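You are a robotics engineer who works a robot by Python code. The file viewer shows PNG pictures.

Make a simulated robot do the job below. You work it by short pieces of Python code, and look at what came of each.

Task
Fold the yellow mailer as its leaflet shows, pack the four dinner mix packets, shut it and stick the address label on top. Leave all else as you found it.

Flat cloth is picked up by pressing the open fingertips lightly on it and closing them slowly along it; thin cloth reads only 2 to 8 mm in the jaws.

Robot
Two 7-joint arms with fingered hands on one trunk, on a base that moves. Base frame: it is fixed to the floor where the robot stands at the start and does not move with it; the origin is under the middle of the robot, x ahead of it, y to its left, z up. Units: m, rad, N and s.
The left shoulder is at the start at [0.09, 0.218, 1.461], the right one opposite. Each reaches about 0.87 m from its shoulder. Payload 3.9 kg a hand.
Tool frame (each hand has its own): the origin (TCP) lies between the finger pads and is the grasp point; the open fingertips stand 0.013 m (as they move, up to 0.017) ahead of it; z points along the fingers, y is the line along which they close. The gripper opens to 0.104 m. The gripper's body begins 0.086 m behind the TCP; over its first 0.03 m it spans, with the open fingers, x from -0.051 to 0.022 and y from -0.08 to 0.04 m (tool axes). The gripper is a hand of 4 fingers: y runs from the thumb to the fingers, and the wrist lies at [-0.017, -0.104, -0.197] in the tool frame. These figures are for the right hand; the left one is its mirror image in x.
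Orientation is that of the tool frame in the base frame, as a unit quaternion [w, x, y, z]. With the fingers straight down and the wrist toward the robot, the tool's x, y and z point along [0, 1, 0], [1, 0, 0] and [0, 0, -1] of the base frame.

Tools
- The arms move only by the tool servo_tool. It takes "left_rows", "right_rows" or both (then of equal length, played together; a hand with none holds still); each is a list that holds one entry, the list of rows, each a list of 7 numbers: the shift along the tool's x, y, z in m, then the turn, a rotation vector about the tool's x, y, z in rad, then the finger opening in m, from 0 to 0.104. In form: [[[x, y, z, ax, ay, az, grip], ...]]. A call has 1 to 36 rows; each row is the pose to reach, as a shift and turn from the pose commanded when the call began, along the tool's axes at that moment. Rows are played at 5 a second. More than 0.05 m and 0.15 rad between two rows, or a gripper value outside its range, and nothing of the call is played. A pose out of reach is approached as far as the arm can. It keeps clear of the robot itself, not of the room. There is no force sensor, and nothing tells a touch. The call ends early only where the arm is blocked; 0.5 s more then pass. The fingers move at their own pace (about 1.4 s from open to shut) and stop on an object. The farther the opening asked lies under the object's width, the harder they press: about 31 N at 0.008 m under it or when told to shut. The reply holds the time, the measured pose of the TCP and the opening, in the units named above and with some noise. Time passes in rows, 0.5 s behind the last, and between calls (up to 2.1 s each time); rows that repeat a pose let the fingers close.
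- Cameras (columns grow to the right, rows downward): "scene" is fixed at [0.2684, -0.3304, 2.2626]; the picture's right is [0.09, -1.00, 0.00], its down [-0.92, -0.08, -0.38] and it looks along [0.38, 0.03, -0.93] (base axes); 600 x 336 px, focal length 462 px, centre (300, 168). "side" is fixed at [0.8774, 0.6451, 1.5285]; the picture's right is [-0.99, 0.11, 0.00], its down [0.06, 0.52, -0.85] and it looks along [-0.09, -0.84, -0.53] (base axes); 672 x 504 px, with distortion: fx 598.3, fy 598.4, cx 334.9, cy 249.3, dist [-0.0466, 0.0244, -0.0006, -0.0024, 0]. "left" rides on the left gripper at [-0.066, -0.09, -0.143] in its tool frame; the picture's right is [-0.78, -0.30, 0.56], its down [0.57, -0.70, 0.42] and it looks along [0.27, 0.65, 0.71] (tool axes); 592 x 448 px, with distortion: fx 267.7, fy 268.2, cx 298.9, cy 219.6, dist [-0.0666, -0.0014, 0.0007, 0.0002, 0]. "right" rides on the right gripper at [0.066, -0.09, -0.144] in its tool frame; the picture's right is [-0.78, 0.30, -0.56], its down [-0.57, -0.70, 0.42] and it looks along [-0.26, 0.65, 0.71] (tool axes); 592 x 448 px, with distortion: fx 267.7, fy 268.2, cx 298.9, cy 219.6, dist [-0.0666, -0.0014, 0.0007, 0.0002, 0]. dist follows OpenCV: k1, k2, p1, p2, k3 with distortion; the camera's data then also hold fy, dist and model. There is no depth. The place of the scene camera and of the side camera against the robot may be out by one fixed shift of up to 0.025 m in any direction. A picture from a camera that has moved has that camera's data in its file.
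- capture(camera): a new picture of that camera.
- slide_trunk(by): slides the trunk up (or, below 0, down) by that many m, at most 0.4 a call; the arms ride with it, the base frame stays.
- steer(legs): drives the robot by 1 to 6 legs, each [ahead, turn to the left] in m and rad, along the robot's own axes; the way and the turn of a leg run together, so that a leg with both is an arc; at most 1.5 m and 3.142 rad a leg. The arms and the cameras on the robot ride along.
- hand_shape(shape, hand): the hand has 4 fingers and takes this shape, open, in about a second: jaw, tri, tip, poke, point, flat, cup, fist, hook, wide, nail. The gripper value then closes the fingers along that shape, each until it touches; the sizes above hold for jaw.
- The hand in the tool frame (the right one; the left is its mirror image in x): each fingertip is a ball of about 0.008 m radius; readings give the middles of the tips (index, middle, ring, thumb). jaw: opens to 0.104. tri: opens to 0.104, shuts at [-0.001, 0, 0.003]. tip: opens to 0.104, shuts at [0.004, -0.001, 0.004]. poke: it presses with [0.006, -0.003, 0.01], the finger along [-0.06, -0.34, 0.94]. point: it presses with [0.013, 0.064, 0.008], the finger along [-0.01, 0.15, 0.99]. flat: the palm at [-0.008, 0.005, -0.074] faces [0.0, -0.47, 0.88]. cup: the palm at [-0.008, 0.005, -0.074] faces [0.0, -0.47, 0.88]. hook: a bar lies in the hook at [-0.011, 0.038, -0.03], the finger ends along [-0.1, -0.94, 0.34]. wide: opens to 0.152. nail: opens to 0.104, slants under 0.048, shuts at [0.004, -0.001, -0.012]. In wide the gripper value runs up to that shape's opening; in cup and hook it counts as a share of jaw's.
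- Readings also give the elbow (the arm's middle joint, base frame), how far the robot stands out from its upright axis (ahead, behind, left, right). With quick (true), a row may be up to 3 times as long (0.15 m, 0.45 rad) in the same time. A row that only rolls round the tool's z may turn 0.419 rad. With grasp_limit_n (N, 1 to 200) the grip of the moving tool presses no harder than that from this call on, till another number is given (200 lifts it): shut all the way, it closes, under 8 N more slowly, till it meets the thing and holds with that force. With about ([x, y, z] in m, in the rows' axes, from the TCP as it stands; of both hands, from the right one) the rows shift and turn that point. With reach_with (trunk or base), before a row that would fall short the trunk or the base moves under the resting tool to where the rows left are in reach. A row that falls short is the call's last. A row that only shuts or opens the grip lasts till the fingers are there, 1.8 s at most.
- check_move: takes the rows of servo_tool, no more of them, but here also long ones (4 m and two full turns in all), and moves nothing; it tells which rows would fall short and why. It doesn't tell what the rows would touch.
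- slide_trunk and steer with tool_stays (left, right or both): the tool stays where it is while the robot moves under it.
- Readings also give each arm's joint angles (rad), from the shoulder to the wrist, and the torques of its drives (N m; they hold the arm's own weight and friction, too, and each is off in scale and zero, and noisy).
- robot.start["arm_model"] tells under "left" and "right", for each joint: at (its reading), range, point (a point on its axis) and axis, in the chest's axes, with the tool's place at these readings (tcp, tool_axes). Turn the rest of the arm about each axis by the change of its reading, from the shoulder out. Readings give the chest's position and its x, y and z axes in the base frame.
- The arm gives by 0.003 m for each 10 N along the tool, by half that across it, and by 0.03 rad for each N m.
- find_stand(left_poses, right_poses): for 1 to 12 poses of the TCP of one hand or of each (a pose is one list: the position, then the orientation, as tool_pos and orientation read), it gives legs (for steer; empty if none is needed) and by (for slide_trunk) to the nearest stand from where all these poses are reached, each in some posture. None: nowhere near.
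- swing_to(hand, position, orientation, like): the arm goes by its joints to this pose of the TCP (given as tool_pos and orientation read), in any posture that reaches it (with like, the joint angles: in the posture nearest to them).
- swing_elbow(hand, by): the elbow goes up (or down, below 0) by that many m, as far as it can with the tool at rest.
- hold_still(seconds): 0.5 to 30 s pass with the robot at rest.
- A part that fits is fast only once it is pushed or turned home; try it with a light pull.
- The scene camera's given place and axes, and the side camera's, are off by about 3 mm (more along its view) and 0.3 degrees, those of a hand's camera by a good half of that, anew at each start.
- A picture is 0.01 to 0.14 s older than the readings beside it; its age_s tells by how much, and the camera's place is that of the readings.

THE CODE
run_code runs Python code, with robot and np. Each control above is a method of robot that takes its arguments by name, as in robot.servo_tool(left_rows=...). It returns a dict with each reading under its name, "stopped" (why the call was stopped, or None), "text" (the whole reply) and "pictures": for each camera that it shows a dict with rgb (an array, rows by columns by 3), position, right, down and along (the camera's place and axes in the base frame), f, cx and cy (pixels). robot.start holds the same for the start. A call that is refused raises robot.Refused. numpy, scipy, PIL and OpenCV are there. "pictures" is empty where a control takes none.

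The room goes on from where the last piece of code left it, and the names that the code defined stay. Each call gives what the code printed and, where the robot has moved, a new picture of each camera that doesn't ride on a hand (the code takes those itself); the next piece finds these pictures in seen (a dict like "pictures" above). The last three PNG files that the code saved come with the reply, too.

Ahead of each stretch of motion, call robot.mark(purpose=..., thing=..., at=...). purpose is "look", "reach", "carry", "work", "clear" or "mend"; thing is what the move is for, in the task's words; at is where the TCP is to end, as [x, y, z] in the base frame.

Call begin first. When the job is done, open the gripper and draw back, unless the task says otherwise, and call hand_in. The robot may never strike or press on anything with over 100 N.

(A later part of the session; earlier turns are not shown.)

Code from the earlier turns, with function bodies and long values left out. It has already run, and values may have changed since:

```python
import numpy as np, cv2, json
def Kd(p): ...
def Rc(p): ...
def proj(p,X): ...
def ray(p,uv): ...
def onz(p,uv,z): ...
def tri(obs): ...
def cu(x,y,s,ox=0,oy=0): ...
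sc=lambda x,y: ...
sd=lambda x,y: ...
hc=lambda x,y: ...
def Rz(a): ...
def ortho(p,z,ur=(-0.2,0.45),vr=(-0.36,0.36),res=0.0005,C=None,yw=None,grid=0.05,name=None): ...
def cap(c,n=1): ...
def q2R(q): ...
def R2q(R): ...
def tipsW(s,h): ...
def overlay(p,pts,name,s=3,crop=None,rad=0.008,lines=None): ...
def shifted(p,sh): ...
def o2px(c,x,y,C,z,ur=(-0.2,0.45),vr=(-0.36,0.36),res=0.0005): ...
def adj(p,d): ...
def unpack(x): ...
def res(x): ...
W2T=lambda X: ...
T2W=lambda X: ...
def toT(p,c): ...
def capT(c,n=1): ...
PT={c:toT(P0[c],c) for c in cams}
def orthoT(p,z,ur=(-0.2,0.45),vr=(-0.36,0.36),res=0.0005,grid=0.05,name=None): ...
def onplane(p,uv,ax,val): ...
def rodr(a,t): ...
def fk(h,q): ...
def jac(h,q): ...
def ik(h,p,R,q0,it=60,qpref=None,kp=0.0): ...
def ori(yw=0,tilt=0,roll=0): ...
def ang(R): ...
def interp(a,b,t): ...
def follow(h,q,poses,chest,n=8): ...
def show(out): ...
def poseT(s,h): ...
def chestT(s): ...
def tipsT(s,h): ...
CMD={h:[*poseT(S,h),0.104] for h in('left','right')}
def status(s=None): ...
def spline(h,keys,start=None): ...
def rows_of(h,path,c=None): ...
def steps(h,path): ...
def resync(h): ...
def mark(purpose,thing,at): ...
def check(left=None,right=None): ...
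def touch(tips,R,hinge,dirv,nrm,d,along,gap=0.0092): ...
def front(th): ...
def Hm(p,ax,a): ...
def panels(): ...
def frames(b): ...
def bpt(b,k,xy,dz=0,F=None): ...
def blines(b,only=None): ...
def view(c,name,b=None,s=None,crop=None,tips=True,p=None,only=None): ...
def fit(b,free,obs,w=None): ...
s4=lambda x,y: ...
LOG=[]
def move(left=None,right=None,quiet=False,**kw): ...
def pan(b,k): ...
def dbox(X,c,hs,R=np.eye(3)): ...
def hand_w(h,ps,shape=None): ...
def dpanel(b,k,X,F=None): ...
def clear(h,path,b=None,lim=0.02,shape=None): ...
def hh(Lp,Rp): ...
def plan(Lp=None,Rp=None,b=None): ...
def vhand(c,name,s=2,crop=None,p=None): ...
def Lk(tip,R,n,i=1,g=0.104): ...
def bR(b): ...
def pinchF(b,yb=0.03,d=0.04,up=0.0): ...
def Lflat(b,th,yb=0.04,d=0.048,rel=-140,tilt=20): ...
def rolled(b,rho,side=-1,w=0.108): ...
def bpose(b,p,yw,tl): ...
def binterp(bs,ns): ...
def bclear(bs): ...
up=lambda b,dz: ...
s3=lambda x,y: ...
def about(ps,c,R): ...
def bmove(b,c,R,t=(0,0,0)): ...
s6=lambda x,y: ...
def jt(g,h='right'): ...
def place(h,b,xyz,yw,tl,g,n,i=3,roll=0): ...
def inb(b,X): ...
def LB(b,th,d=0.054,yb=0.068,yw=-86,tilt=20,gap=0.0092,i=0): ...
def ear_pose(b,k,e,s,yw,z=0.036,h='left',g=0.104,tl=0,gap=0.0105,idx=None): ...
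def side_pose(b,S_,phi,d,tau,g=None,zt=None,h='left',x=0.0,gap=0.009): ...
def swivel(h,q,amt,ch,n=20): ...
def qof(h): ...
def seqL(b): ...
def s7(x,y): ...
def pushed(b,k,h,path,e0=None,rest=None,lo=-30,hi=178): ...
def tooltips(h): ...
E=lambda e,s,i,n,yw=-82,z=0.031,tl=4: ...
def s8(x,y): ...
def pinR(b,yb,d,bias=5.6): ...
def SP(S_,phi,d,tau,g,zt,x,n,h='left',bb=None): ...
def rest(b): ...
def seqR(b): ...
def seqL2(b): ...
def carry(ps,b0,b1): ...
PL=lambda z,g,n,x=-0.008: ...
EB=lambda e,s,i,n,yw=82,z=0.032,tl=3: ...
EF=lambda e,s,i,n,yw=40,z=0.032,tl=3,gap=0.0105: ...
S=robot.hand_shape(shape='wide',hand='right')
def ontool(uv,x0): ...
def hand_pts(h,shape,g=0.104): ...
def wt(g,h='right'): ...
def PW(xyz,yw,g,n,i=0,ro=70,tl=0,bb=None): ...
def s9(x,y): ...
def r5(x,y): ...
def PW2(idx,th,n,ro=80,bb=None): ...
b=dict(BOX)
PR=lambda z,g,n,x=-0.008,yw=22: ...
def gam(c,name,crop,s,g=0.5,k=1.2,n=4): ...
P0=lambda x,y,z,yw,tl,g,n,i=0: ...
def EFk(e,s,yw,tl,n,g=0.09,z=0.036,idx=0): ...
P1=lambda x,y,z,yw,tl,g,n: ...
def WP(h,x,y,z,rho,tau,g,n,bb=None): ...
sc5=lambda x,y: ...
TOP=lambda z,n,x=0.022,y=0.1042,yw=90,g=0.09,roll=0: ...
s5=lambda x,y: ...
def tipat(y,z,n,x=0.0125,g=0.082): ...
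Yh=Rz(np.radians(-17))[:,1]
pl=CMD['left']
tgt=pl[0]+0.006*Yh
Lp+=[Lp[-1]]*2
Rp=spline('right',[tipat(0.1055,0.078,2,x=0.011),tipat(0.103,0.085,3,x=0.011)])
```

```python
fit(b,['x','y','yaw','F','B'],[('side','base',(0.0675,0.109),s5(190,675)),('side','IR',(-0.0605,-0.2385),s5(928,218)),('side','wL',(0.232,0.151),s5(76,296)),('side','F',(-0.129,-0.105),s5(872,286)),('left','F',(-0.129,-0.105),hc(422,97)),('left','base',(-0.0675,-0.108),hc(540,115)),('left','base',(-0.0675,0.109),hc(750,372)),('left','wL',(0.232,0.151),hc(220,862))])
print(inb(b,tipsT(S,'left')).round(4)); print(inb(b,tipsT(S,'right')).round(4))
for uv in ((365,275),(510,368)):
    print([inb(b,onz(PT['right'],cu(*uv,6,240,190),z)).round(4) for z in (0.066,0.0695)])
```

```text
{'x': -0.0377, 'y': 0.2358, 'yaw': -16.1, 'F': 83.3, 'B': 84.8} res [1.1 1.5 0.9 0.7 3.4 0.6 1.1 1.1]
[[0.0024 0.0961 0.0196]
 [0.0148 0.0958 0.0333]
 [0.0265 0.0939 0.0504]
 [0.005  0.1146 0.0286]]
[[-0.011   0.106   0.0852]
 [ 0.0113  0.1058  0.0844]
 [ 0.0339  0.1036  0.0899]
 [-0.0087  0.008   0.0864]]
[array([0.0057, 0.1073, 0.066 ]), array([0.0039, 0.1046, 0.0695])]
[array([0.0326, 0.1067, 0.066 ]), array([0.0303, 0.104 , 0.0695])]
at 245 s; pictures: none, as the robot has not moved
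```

```python
pl=CMD['left']
Rp=spline('right',[tipat(0.1032,0.0785,3,x=0.011),tipat(0.0990,0.0635,6,x=0.011)])
Lp=[tuple(pl)]*3+spline('left',[(pl[0]+[0,0,-0.003],pl[1],0.0,4)])
mark('work','mailer: press the left wall top down until the tabs click',Rp[-1][0])
move(Lp,Rp)
print(inb(b,tipsT(S,'left')).round(4)); print(inb(b,tipsT(S,'right')).round(4)); print(tooltips('right').round(1))
gam('side','o2.png',(325,318,405,378),14,g=0.6,n=8)
view('right','o3.png',b,6,(240,190,380,300),tips=True)
gam('left','o1.png',(220,160,300,240),12,g=0.4,k=1.8,n=8)
```

```text
t 247.5 stopped None chest [-0.531  0.318  0.462]
left jaw [-0.0033  0.3396  0.0269] [-105.7   -1.3   46.7] w 0.0114 dev [ 0.6 -0.2  1.4] [-0.2 -0.6 -0.2] elb [-0.27  0.73  0.33] q [0.789, 0.864, -1.531, 1.614, -0.553, 0.012, 0.489]
   tips [[-0.0092, 0.329, 0.0186], [0.002, 0.3263, 0.0336], [0.0139, 0.323, 0.0488], [-0.0, 0.3464, 0.0263]]
right wide [-0.0261  0.2883  0.076 ] [69.1  1.8 -0.2] w 0.082 dev [1.4 2.2 8.5] [ 1.6 -0.8  0.1] elb [-0.24 -0.1   0.38] q [0.89, 1.019, -1.349, 1.983, 1.091, -0.59, 0.049]
   tips [[-0.019, 0.339, 0.0738], [0.002, 0.3308, 0.0728], [0.023, 0.3223, 0.0783], [-0.044, 0.2422, 0.0713]]
[[0.0015 0.0974 0.0186]
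 [0.013  0.0979 0.0336]
 [0.0253 0.0981 0.0488]
 [0.0055 0.1166 0.0263]]
[[-0.0107  0.1043  0.0738]
 [ 0.0118  0.1023  0.0728]
 [ 0.0343  0.0999  0.0783]
 [-0.0078  0.0043  0.0713]]
[[ 0.6  0.8 -0.3]
 [-0.1  0.6  0.8]
 [ 0.1  0.3 -0.6]
 [ 0.2 -0.6  1.8]]
at 248 s; pictures: scene, side, o2.png, o3.png, o1.png
```

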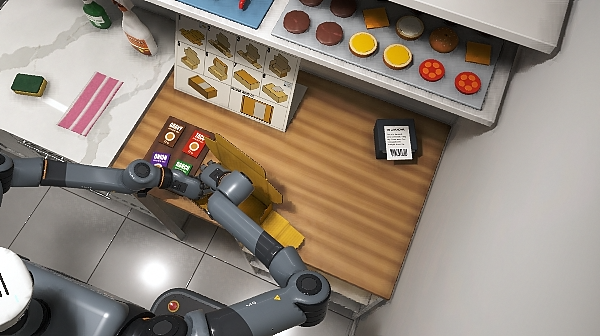

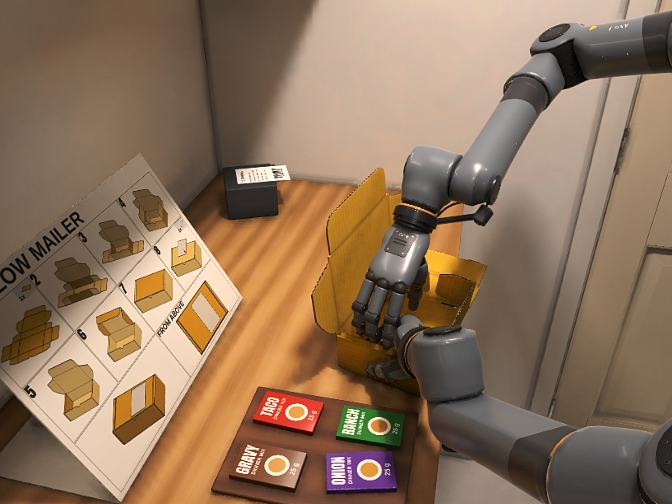

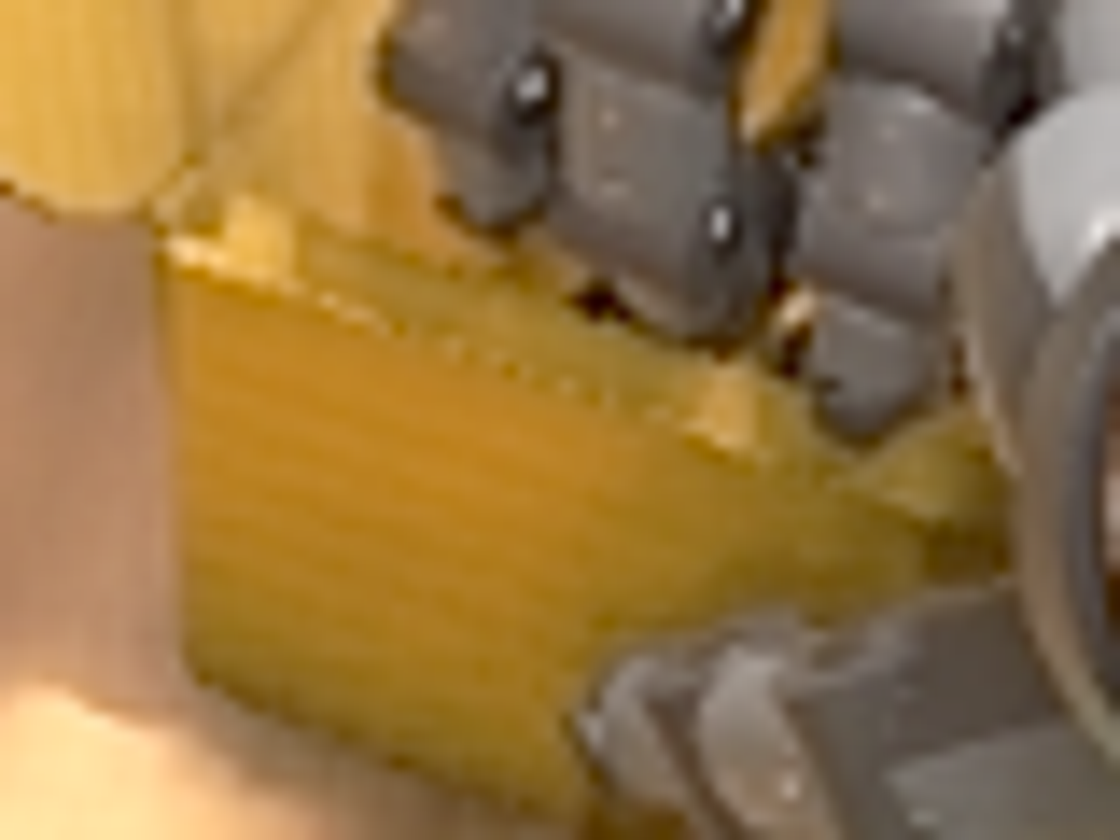

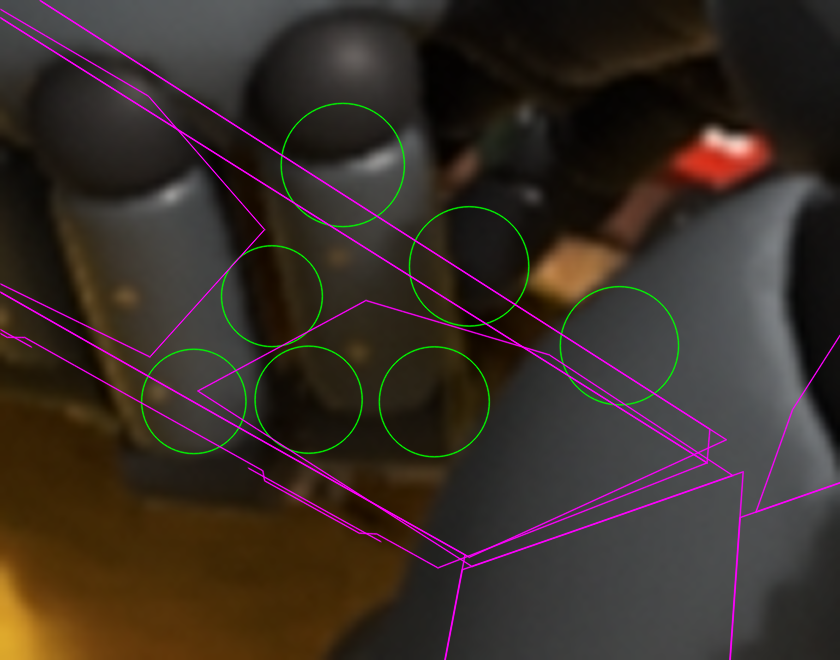

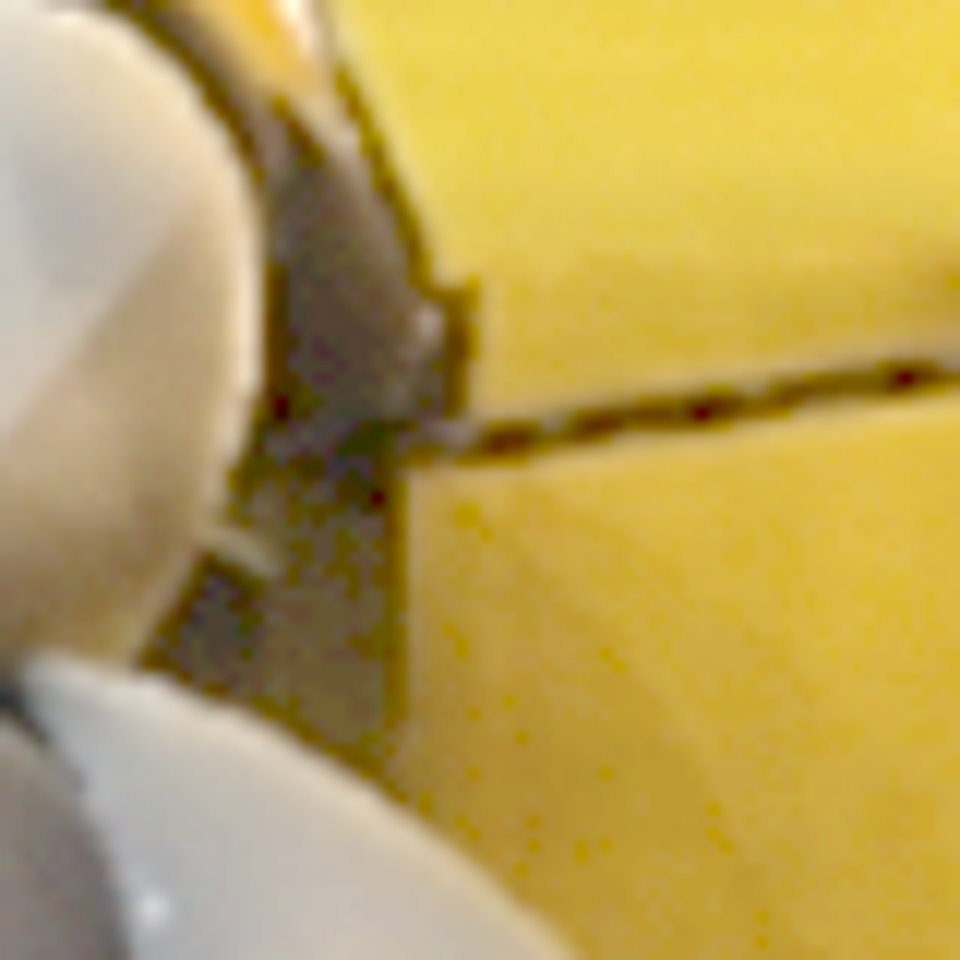

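```python
for r,c in LOG:
    for h in('left','right'):
        if c[h][2]<0.0125:
            T_=np.array(r[h+'_fingertips']); print(r['clock'],h,'cmd',round(c[h][2],4),'w',r[h+'_width'],'gaps',((T_[:3,1]-T_[3,1])*1000).round(1),'dz',((T_[:3,2]-T_[3,2])*1000).round(1))
```

```text
70.0 right cmd 0.0 w 0.0002 gaps [16.9 18.6 16. ] dz [ 0.4  0.1 -3.5]
74.9 right cmd 0.0 w 0.0002 gaps [13.3 12.1 12. ] dz [ 0.4  0.1 -3.1]
77.5 right cmd 0.0 w 0.0002 gaps [13.3 12.1 12. ] dz [ 0.4  0.1 -3.1]
79.3 right cmd 0.0 w 0.0002 gaps [14.4 13.2 13.1] dz [ 0.7  0.4 -2.8]
90.1 right cmd 0.008 w 0.0102 gaps [16.4 18.1 18.4] dz [ 1.   1.4 -1. ]
92.4 right cmd 0.008 w 0.0103 gaps [15.7 18.8 19.2] dz [2.1 3.1 0.3]
95.0 right cmd 0.008 w 0.0104 gaps [16.9 18.1 19.2] dz [2.4 2.8 0.3]
99.2 right cmd 0.008 w 0.0078 gaps [24.5 24.2 24.3] dz [ 0.9  1.6 -3.3]
101.1 right cmd 0.0 w 0.0034 gaps [14.5 13.8 12.3] dz [ 2.1  1.6 -1.4]
105.2 right cmd 0.0 w 0.0032 gaps [14.5 13.8 11.2] dz [ 2.1  1.6 -2.2]
131.4 right cmd 0.0 w 0.0 gaps [15.9 12.1  9.3] dz [ 2.3  2.  -1.4]
135.8 right cmd 0.0 w 0.0 gaps [15.9 12.1  9.3] dz [ 2.3  2.  -1.4]
139.5 right cmd 0.0 w 0.0 gaps [15.9 12.1  9.3] dz [ 2.3  2.  -1.4]
141.5 right cmd 0.0 w 0.0 gaps [14.  12.2  8.7] dz [ 1.   0.4 -4.6]
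145.3 right cmd 0.0 w 0.0 gaps [14.3 12.5 10.1] dz [ 1.2  0.6 -2.9]
148.8 right cmd 0.0 w 0.0 gaps [14.3 12.5 10.3] dz [ 1.2  0.6 -4.4]
210.9 left cmd 0.003 w 0.0157 gaps [23.1 24.3 22.1] dz [ 1.  -0.6 -3.4]
212.0 left cmd 0.003 w 0.0156 gaps [19.2 20.7 19.7] dz [ 1.9  1.5 -1.4]
219.2 left cmd 0.003 w 0.0148 gaps [19.2 20.7 19.7] dz [ 1.9  1.5 -1.4]
226.2 left cmd 0.0 w 0.012 gaps [19.6 21.4 21. ] dz [0.7 1.6 1.4]
230.1 left cmd 0.0 w 0.0104 gaps [19.5 20.  19.6] dz [1.9 0.7 0.5]
231.8 left cmd 0.0 w 0.0104 gaps [19.5 20.  19.5] dz [ 1.9  0.7 -1. ]
233.9 left cmd 0.0 w 0.0112 gaps [19.7 18.1 17.1] dz [-0.1 -1.9 -2.5]
236.3 left cmd 0.0 w 0.0099 gaps [18.7 19.8 20.4] dz [ 0.4  0.6 -0.7]
238.0 left cmd 0.0 w 0.0098 gaps [18.7 19.8 20.4] dz [ 0.4  0.6 -0.7]
239.9 left cmd 0.009 w 0.012 gaps [20.1 22.  21.3] dz [2.4 2.  0. ]
245.2 left cmd 0.0 w 0.0109 gaps [18.6 18.7 20.2] dz [4.  3.5 0.1]
247.5 left cmd 0.0 w 0.0114 gaps [19.4 18.6 18.2] dz [ 2.   0.1 -1.4]
at 248 s; pictures: none, as the robot has not moved
```

```python
pl=CMD['left']
Lp=spline('left',[(pl[0]-0.003*Yh,pl[1],0.005,3),(pl[0]-0.003*Yh,pl[1],0.009,3)]); Lp+=[Lp[-1]]
move(Lp)
print(inb(b,tipsT(S,'left')).round(4)); print(inb(b,tipsT(S,'right')).round(4)); print(tooltips('left').round(1))
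gam('side','o2.png',(325,318,405,378),14,g=0.6,n=8)
gam('right','o3.png',(170,150,400,400),4,g=0.6)
gam('left','o1.png',(220,160,300,240),12,g=0.4,k=1.8,n=16)
```

```text
t 249.4 stopped None chest [-0.531  0.318  0.462]
left jaw [-0.0036  0.3374  0.0284] [-105.7   -1.6   46.6] w 0.0102 dev [1.2 0.4 2.9] [ 0.  -0.6 -0.2] elb [-0.27  0.73  0.33] q [0.796, 0.857, -1.539, 1.613, -0.552, 0.003, 0.492]
   tips [[-0.0099, 0.3284, 0.0207], [0.0017, 0.3241, 0.0351], [0.0136, 0.3207, 0.0503], [0.0001, 0.3478, 0.0277]]
right wide [-0.0261  0.2884  0.0759] [69.1  1.6 -0.1] w 0.0803 dev [1.3 2.3 8.4] [ 1.5 -0.7  0.1] elb [-0.24 -0.1   0.38] q [0.89, 1.018, -1.349, 1.983, 1.089, -0.592, 0.051]
   tips [[-0.0184, 0.3382, 0.074], [0.0011, 0.3292, 0.0736], [0.023, 0.3224, 0.078], [-0.044, 0.2423, 0.0713]]
[[0.001  0.0966 0.0207]
 [0.0134 0.0957 0.0351]
 [0.0257 0.0958 0.0503]
 [0.0052 0.118  0.0277]]
[[-0.0098  0.1037  0.074 ]
 [ 0.0114  0.1004  0.0736]
 [ 0.0343  0.1     0.078 ]
 [-0.0078  0.0044  0.0713]]
[[-0.5 -1.9 -1.5]
 [ 0.1 -1.3 -2.4]
 [ 0.2 -1.7  0.1]
 [-0.2  1.5 -1.5]]
at 250 s; pictures: scene, side, o2.png, o3.png, o1.png
```

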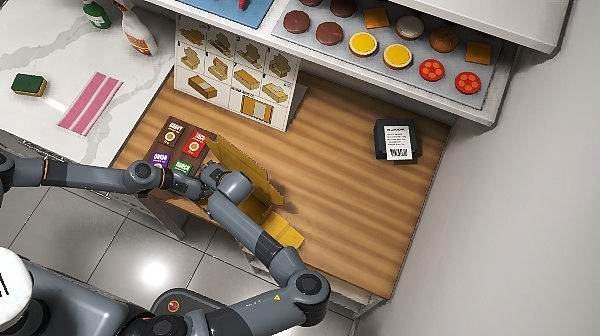

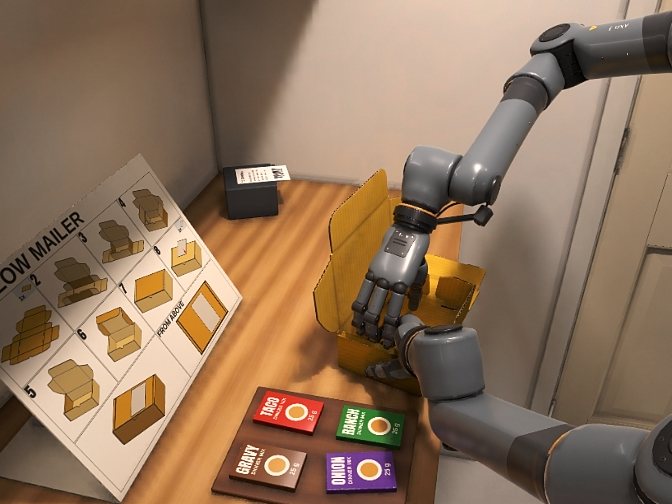

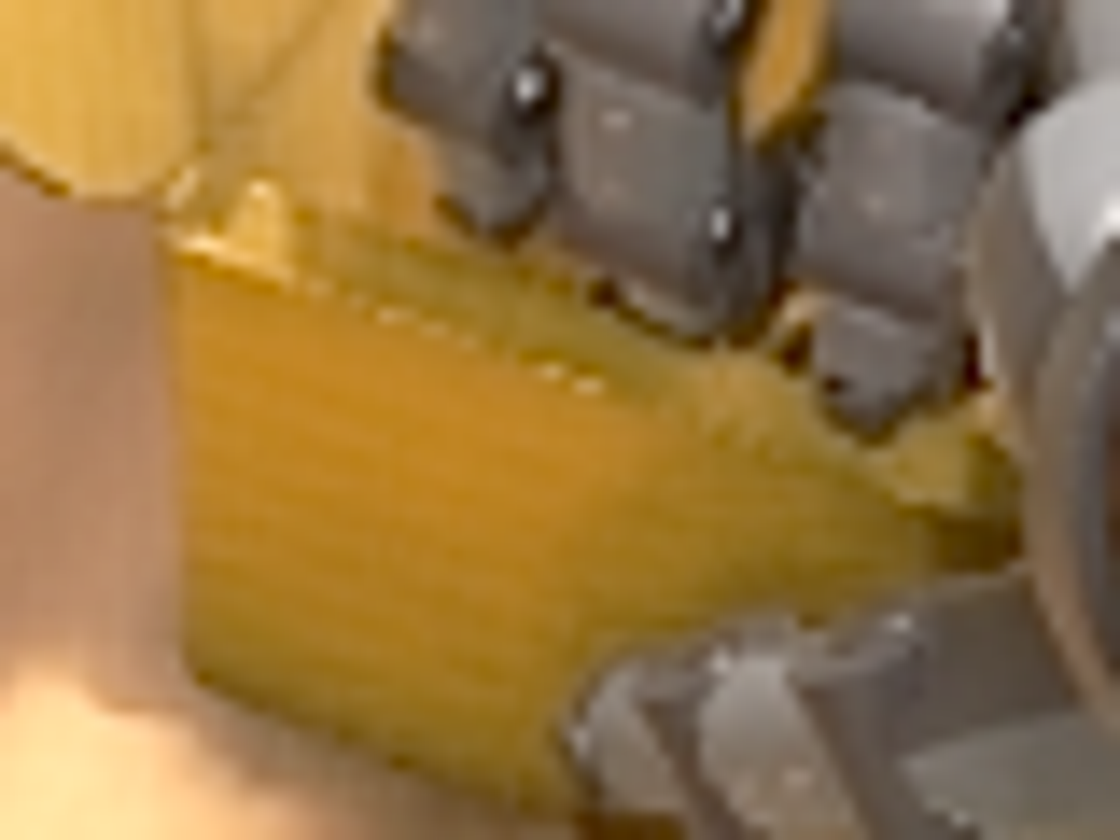

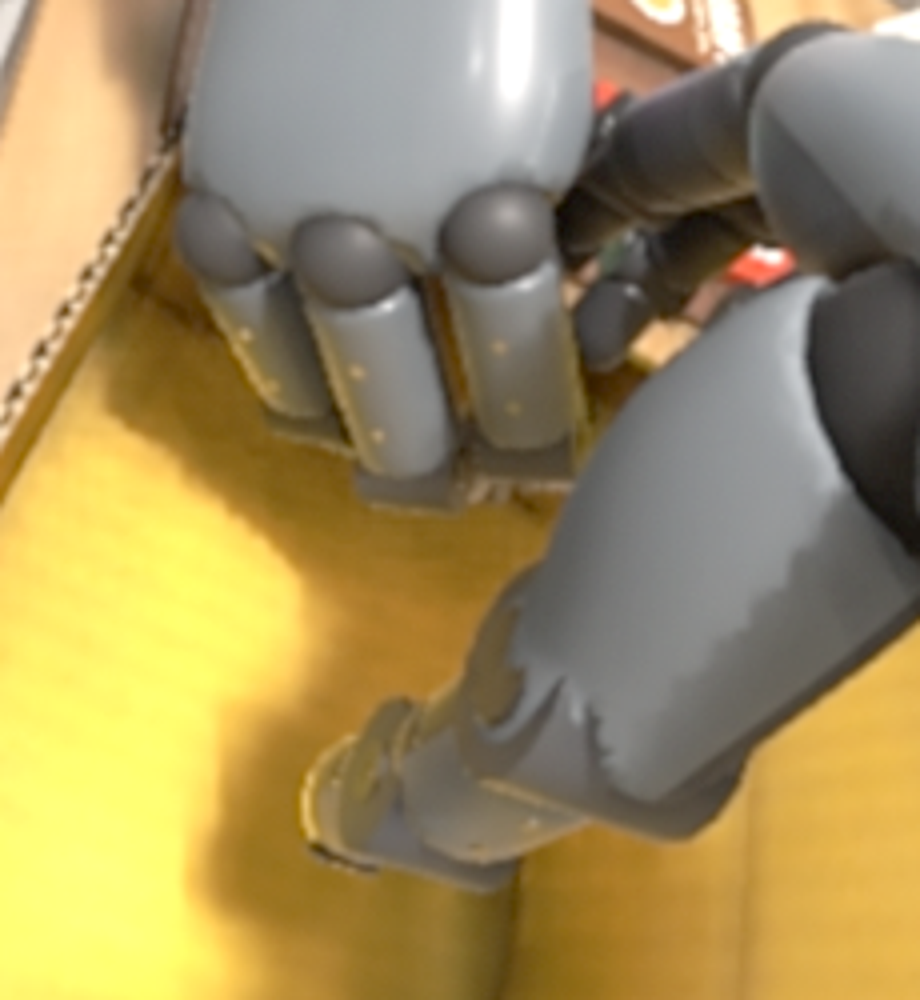

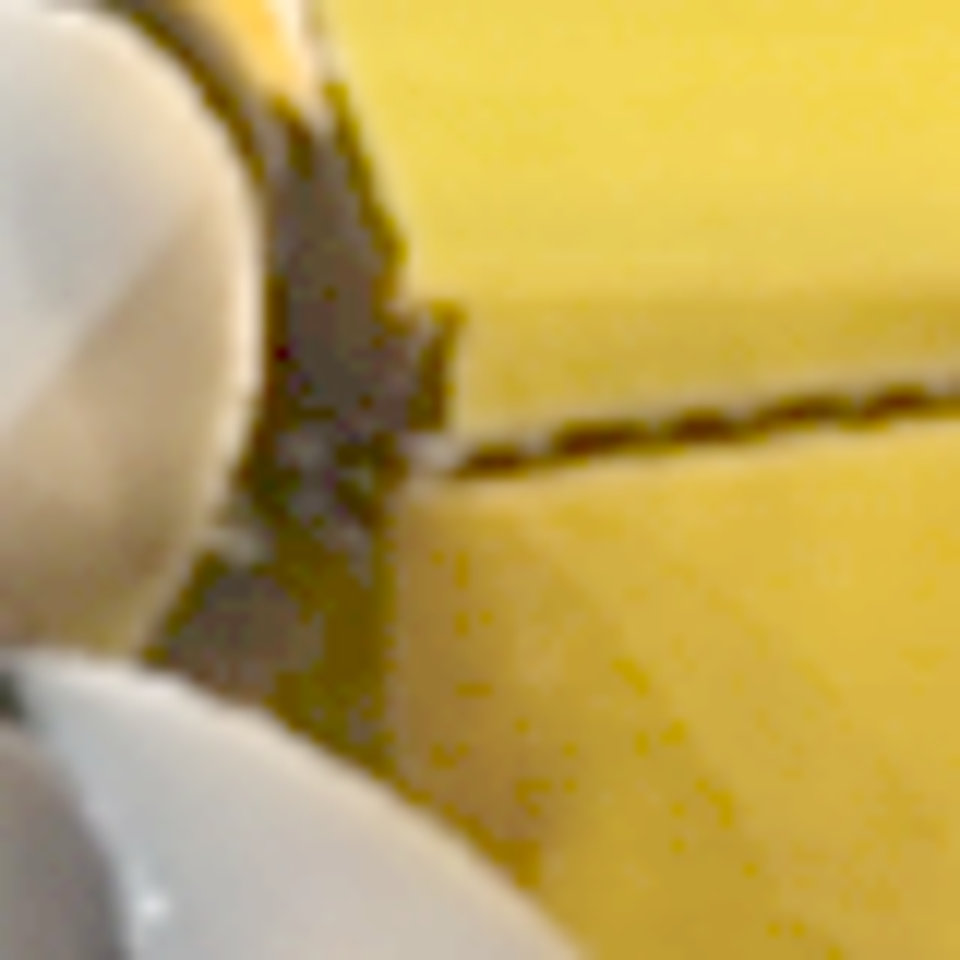

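```python
Lnow=[poseT(S,'left')+(0.008,)]
Rp=spline('right',[tipat(0.102,0.092,3,x=0.011),P1(0.014,0.07,0.122,87,0,0.078,3),WP('right',0.014,0.05,0.12,6,0,0.06,4),WP('right',0.016,0.107,0.092,14,0,0.05,4)])
plan(None,Rp,b); hh(Lnow,Rp[2:])
k=WP('right',0.018,0.107,0.036,15,0,0.0,1); clear('right',[k[:3]],dict(b,B=92,eBR=90)); print(inb(b,k[0]+jt(0)@k[1].T).round(3))
mark('reach','mailer: back right ear, to stand the back wall upright',Rp[-1][0])
move(None,Rp)
print(inb(b,tipsT(S,'left')).round(4))
view('side','o2.png',b,5,(300,230,520,440),tips=False)
view('left','o1.png',b,2,tips=False)
view('right','o3.png',b,2)
```

```text
right n 14 steps [0.021 0.046]
  err 0.000 ymin -0.17 marg 0.28
  q [ 0.73  1.51 -1.34  2.23  1.06 -0.38 -0.25] err 0.000 elb [-0.34 -0.17  0.46] wr [-0.11  0.04  0.29] ymin -0.17 marg 0.28 j4
every row is in reach
right 
  right near: eFL 5mm(itip@0), eBL 3mm(rtip@0), SL -2mm(itip@0), rL -6mm(itip@0), IL -6mm(itip@0), lid 18mm(rtip@12)
  hand-hand (np.float64(0.004), 'palm', 'ipip', 0)
  hand-hand (np.float64(0.003), 'rmcp', 'itip', 2)
  right near: base 19mm(itip@0), B 9mm(rtip@0), lid 10mm(rd@0), eFR 14mm(itip@0), eBR -3mm(rtip@0), wR 15mm(rd@0)
[[ 0.012 -0.099  0.03 ]
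 [ 0.03  -0.099  0.035]
 [ 0.047 -0.099  0.044]
 [ 0.019 -0.115  0.033]]
t 252.8 stopped None chest [-0.529  0.317  0.461]
left jaw [-0.003   0.3359  0.0236] [-105.8   -1.5   46.3] w 0.0091 dev [ 1.8 -1.1 -1.9] [ 0.  -0.3 -0.3] elb [-0.27  0.73  0.33] q [0.794, 0.855, -1.541, 1.611, -0.552, 0.005, 0.492]
   tips [[-0.0096, 0.3255, 0.0143], [0.004, 0.323, 0.029], [0.0146, 0.3202, 0.0454], [0.0008, 0.3463, 0.0228]]
right wide [-0.0545  0.1276  0.0922] [ 73.7   0.2 -13.8] w 0.0503 dev [-2.5 -1.   0.2] [ 0.2  0.1 -0.2] elb [-0.34 -0.18  0.46] q [0.723, 1.527, -1.33, 2.251, 1.051, -0.374, -0.241]
   tips [[-0.0538, 0.1616, 0.0855], [-0.034, 0.1566, 0.0912], [-0.0156, 0.1503, 0.0998], [-0.0632, 0.0946, 0.0892]]
[[0.0021 0.094  0.0143]
 [0.0158 0.0953 0.029 ]
 [0.0268 0.0956 0.0454]
 [0.0063 0.1168 0.0228]]
at 253 s; pictures: scene, side, o2.png, o1.png, o3.png
```

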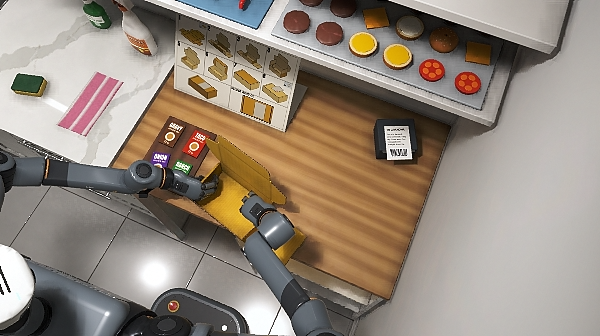

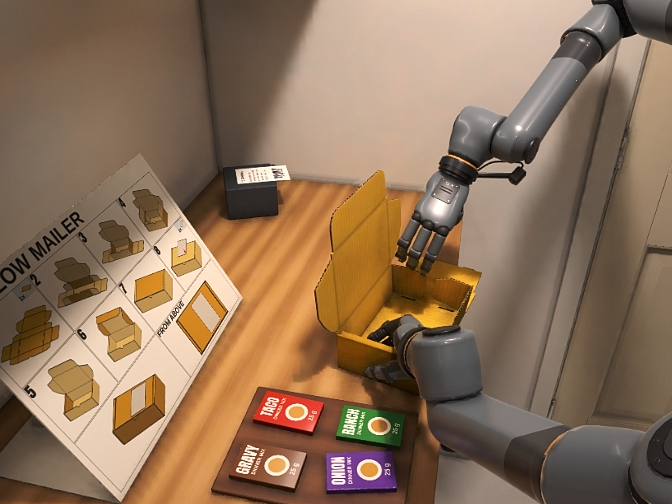

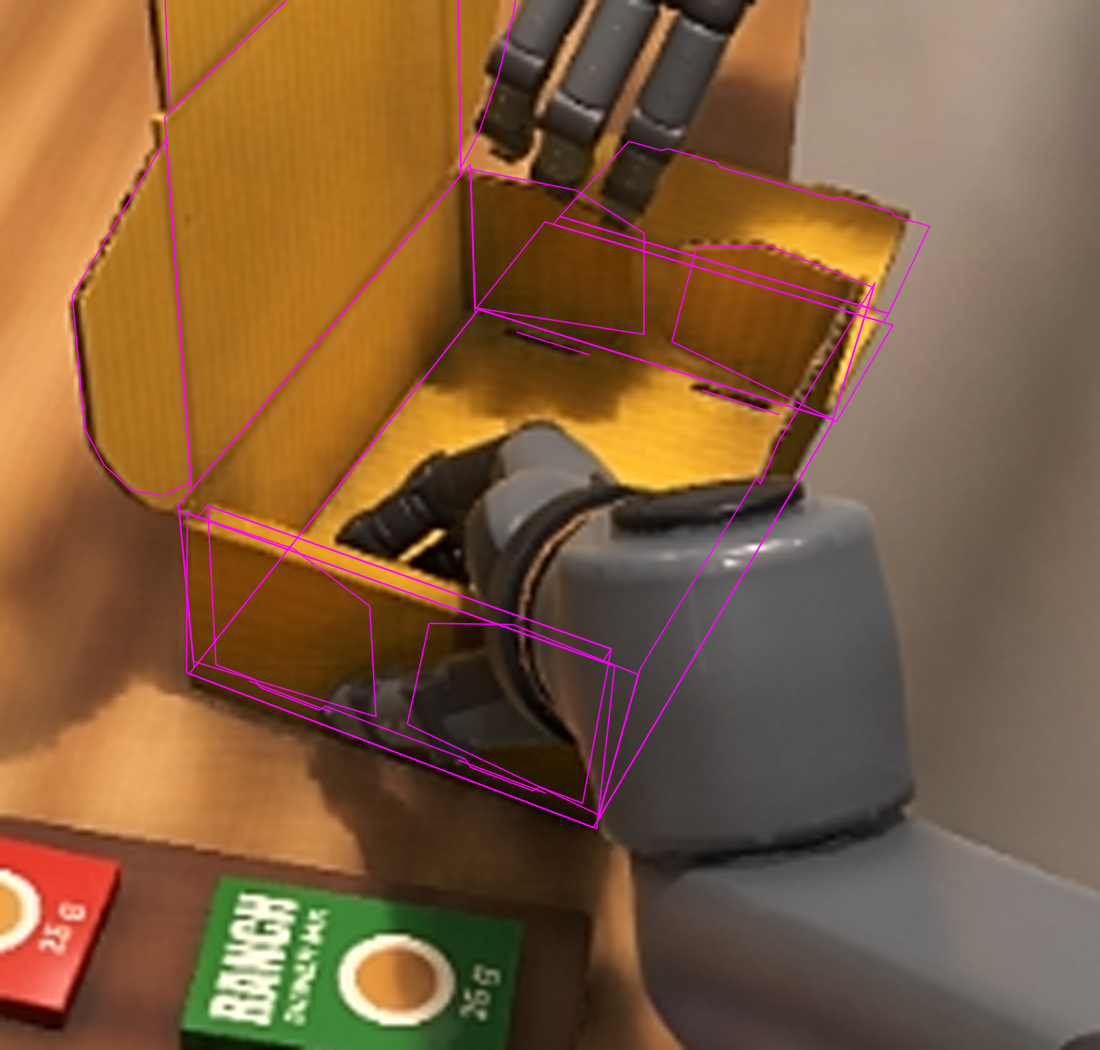

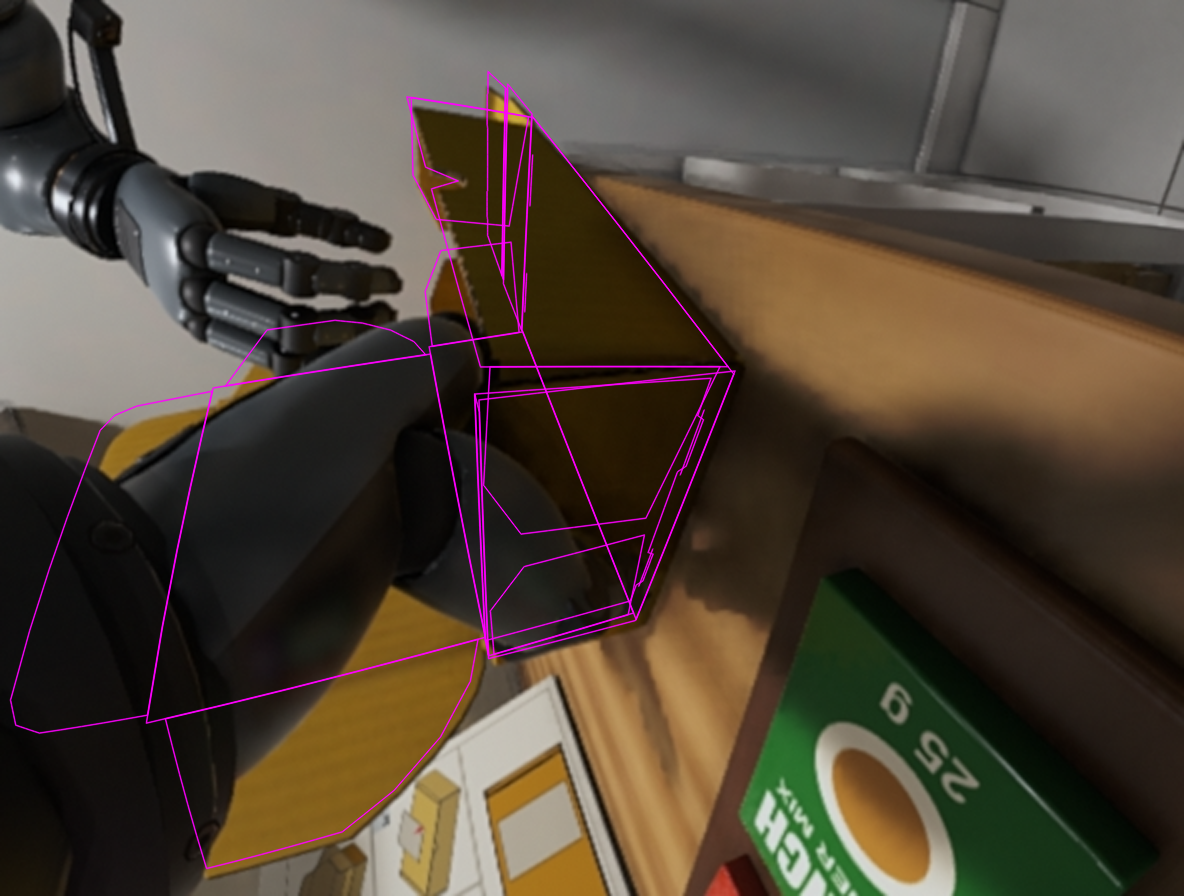

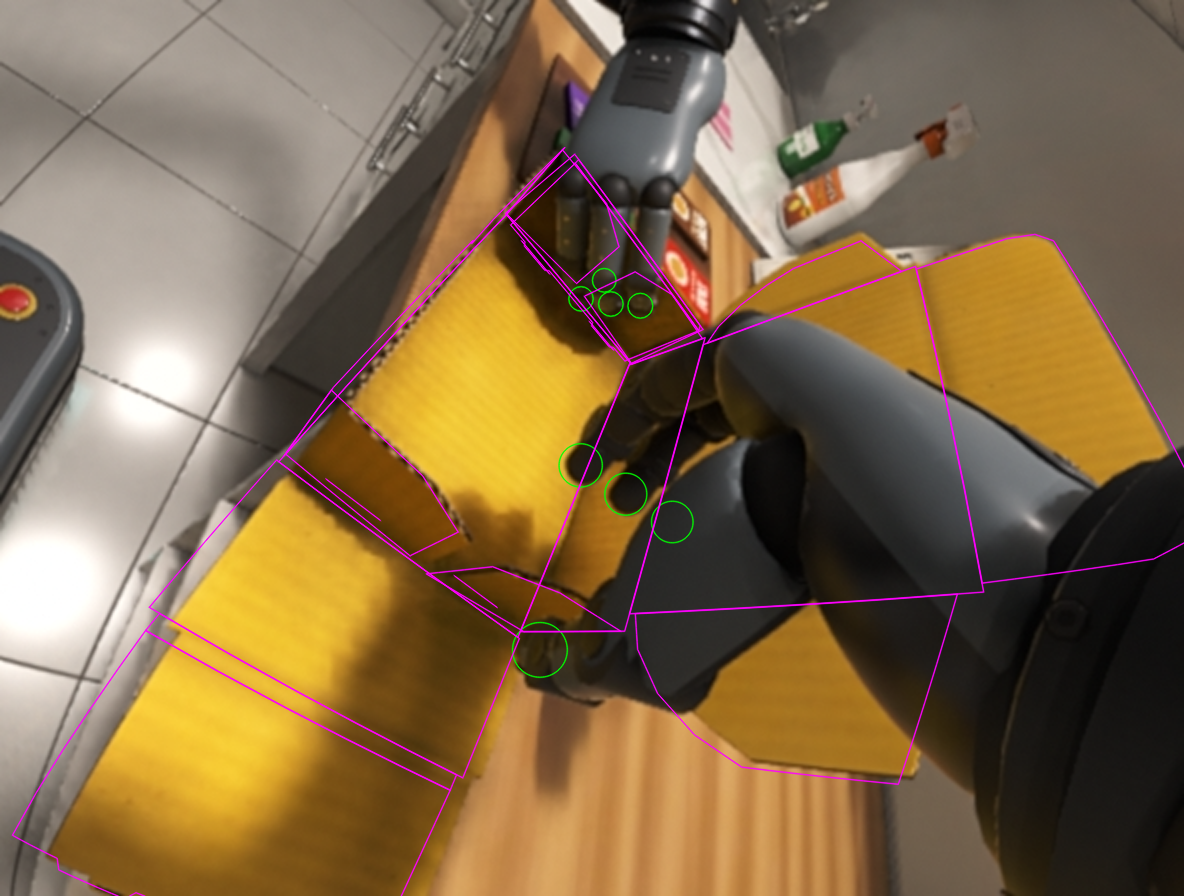

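```python
fit(b,['x','y','yaw','F','B','eFR','eBR'],[('right','SR',(-0.0675,-0.171),hc(162,622)),('right','SR',(0.0675,-0.171),hc(482,775)),('right','IR',(-0.0605,-0.2385),hc(48,852)),('right','F',(-0.129,-0.105),hc(340,398)),('right','eFR',(-0.111,-0.167),hc(470,540)),('right','eBR',(0.111,-0.167),hc(503,567)),('right','wR',(0.232,-0.151),hc(917,775)),('side','base',(0.0675,0.109),s5(190,680)),('side','IR',(-0.0605,-0.2385),s5(910,214)),('side','wL',(0.232,0.151),s5(74,300)),('left','F',(-0.129,-0.105),hc(413,107)),('left','base',(-0.0675,-0.108),hc(528,125)),('left','base',(-0.0675,0.109),hc(742,362))])
print(inb(b,tipsT(S,'left')).round(4)); print(inb(b,tipsT(S,'right')).round(4))
print(inb(b,bpt(b,'eBR',(0.111,-0.167))),inb(b,bpt(b,'eFR',(-0.111,-0.167))))
view('right','o3.png',b,6,(130,170,330,340),tips=False)
```

```text
{'x': -0.0359, 'y': 0.237, 'yaw': -14.0, 'F': 82.2, 'B': 84.5, 'eFR': 83.4, 'eBR': 84.3} res [3.6 1.2 1.7 0.7 1.  1.9 5.2 1.  1.3 1.5 2.9 1.3 2.1]
[[0.0041 0.0923 0.0143]
 [0.0179 0.0931 0.029 ]
 [0.0289 0.093  0.0454]
 [0.0091 0.115  0.0228]]
[[ 0.001  -0.0775  0.0855]
 [ 0.0213 -0.0775  0.0912]
 [ 0.0408 -0.0791  0.0998]
 [ 0.008  -0.1447  0.0892]]
[ 0.00939112 -0.11111561  0.05225361] [-0.01154083 -0.11217264  0.0544623 ]
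at 253 s; pictures: o3.png
```

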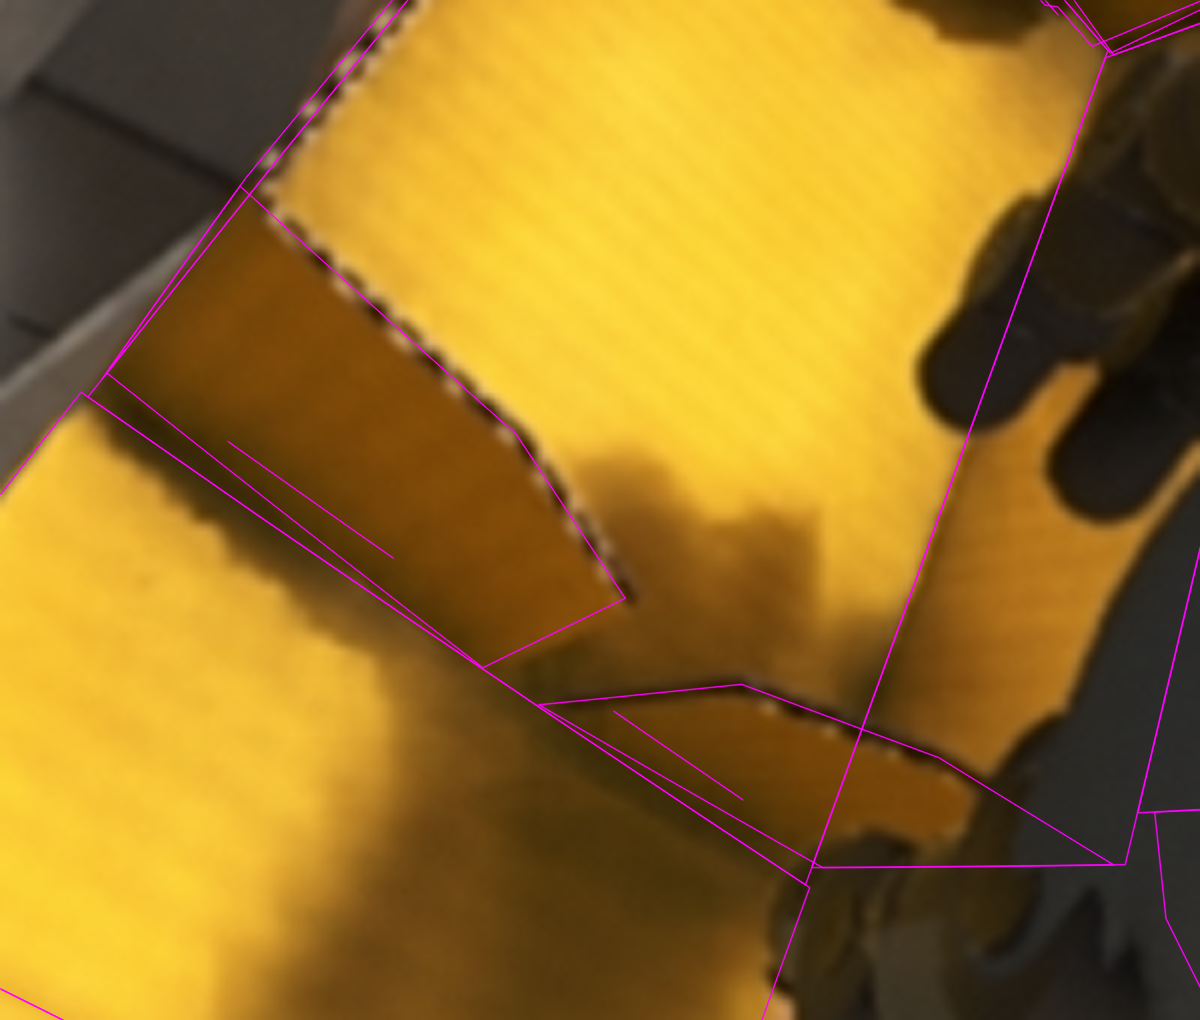

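```python
Rp=spline('right',[WP('right',0.02,0.108,0.05,15,0,0.028,4),WP('right',0.02,0.1075,0.037,15,0,0.012,2),WP('right',0.02,0.1075,0.036,15,0,0.0,2)])
Rp+=[Rp[-1]]+spline('right',[WP('right',0.015,0.1075,0.026,15,0,0.0,4)],start=Rp[-1])
pl=CMD['left']; Lp=[tuple(pl)]*12+spline('left',[(pl[0]+0.001*Yh,pl[1],0.002,3)])
plan(None,Rp,b)
mark('work','mailer: stand the back wall upright by its ear',Rp[-1][0])
move(Lp,Rp)
print(inb(b,tipsT(S,'left')).round(4)); print(inb(b,tipsT(S,'right')).round(4))
bb=dict(b,B=91,eBR=88)
view('side','o2.png',bb,4,(300,160,520,440),tips=False)
view('left','o1.png',bb,2,tips=False)
view('right','o3.png',bb,2)
```

```text
right n 13 steps [0.014 0.014]
  err 0.000 ymin -0.17 marg 0.28
  q [ 0.64  1.36 -1.37  2.07  0.94 -0.31 -0.29] err 0.000 elb [-0.32 -0.16  0.41] wr [-0.11  0.04  0.22] ymin -0.16 marg 0.44 j4
every row is in reach
right 
  right near: lid 14mm(rtip@3), B 12mm(rtip@5), eBR -4mm(ttip@12), wR 17mm(rtip@3), base 9mm(itip@12), eFR 11mm(itip@12), SR 11mm(itip@12), table 12mm(itip@12)
  hand-hand (np.float64(0.1), 'rpip', 'ipip', 3)
t 257.7 stopped None chest [-0.53   0.319  0.461]
left jaw [-0.0026  0.3371  0.0242] [-106.    -1.2   46.3] w 0.0057 dev [ 1.9 -0.8 -1.3] [-0.3 -0.2 -0.4] elb [-0.27  0.73  0.33] q [0.798, 0.857, -1.543, 1.613, -0.55, 0.009, 0.492]
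   tips [[-0.0083, 0.3272, 0.0153], [0.0037, 0.3241, 0.0304], [0.015, 0.3215, 0.0461], [0.0009, 0.3453, 0.0225]]
right wide [-0.046   0.1307  0.0312] [ 76.2   0.1 -15.5] w 0.0045 dev [1.4 1.7 5.2] [ 0.  -0.5  0.2] elb [-0.32 -0.17  0.41] q [0.642, 1.372, -1.358, 2.082, 0.944, -0.312, -0.297]
   tips [[-0.05, 0.1389, 0.0277], [-0.0336, 0.1347, 0.0323], [-0.016, 0.1304, 0.0388], [-0.047, 0.1247, 0.0299]]
[[0.005  0.0942 0.0153]
 [0.0174 0.0941 0.0304]
 [0.029  0.0944 0.0461]
 [0.0095 0.114  0.0225]]
[[ 0.0101 -0.0985  0.0277]
 [ 0.0271 -0.0987  0.0323]
 [ 0.0451 -0.0986  0.0388]
 [ 0.0165 -0.1116  0.0299]]
at 258 s; pictures: scene, side, o2.png, o1.png, o3.png
```

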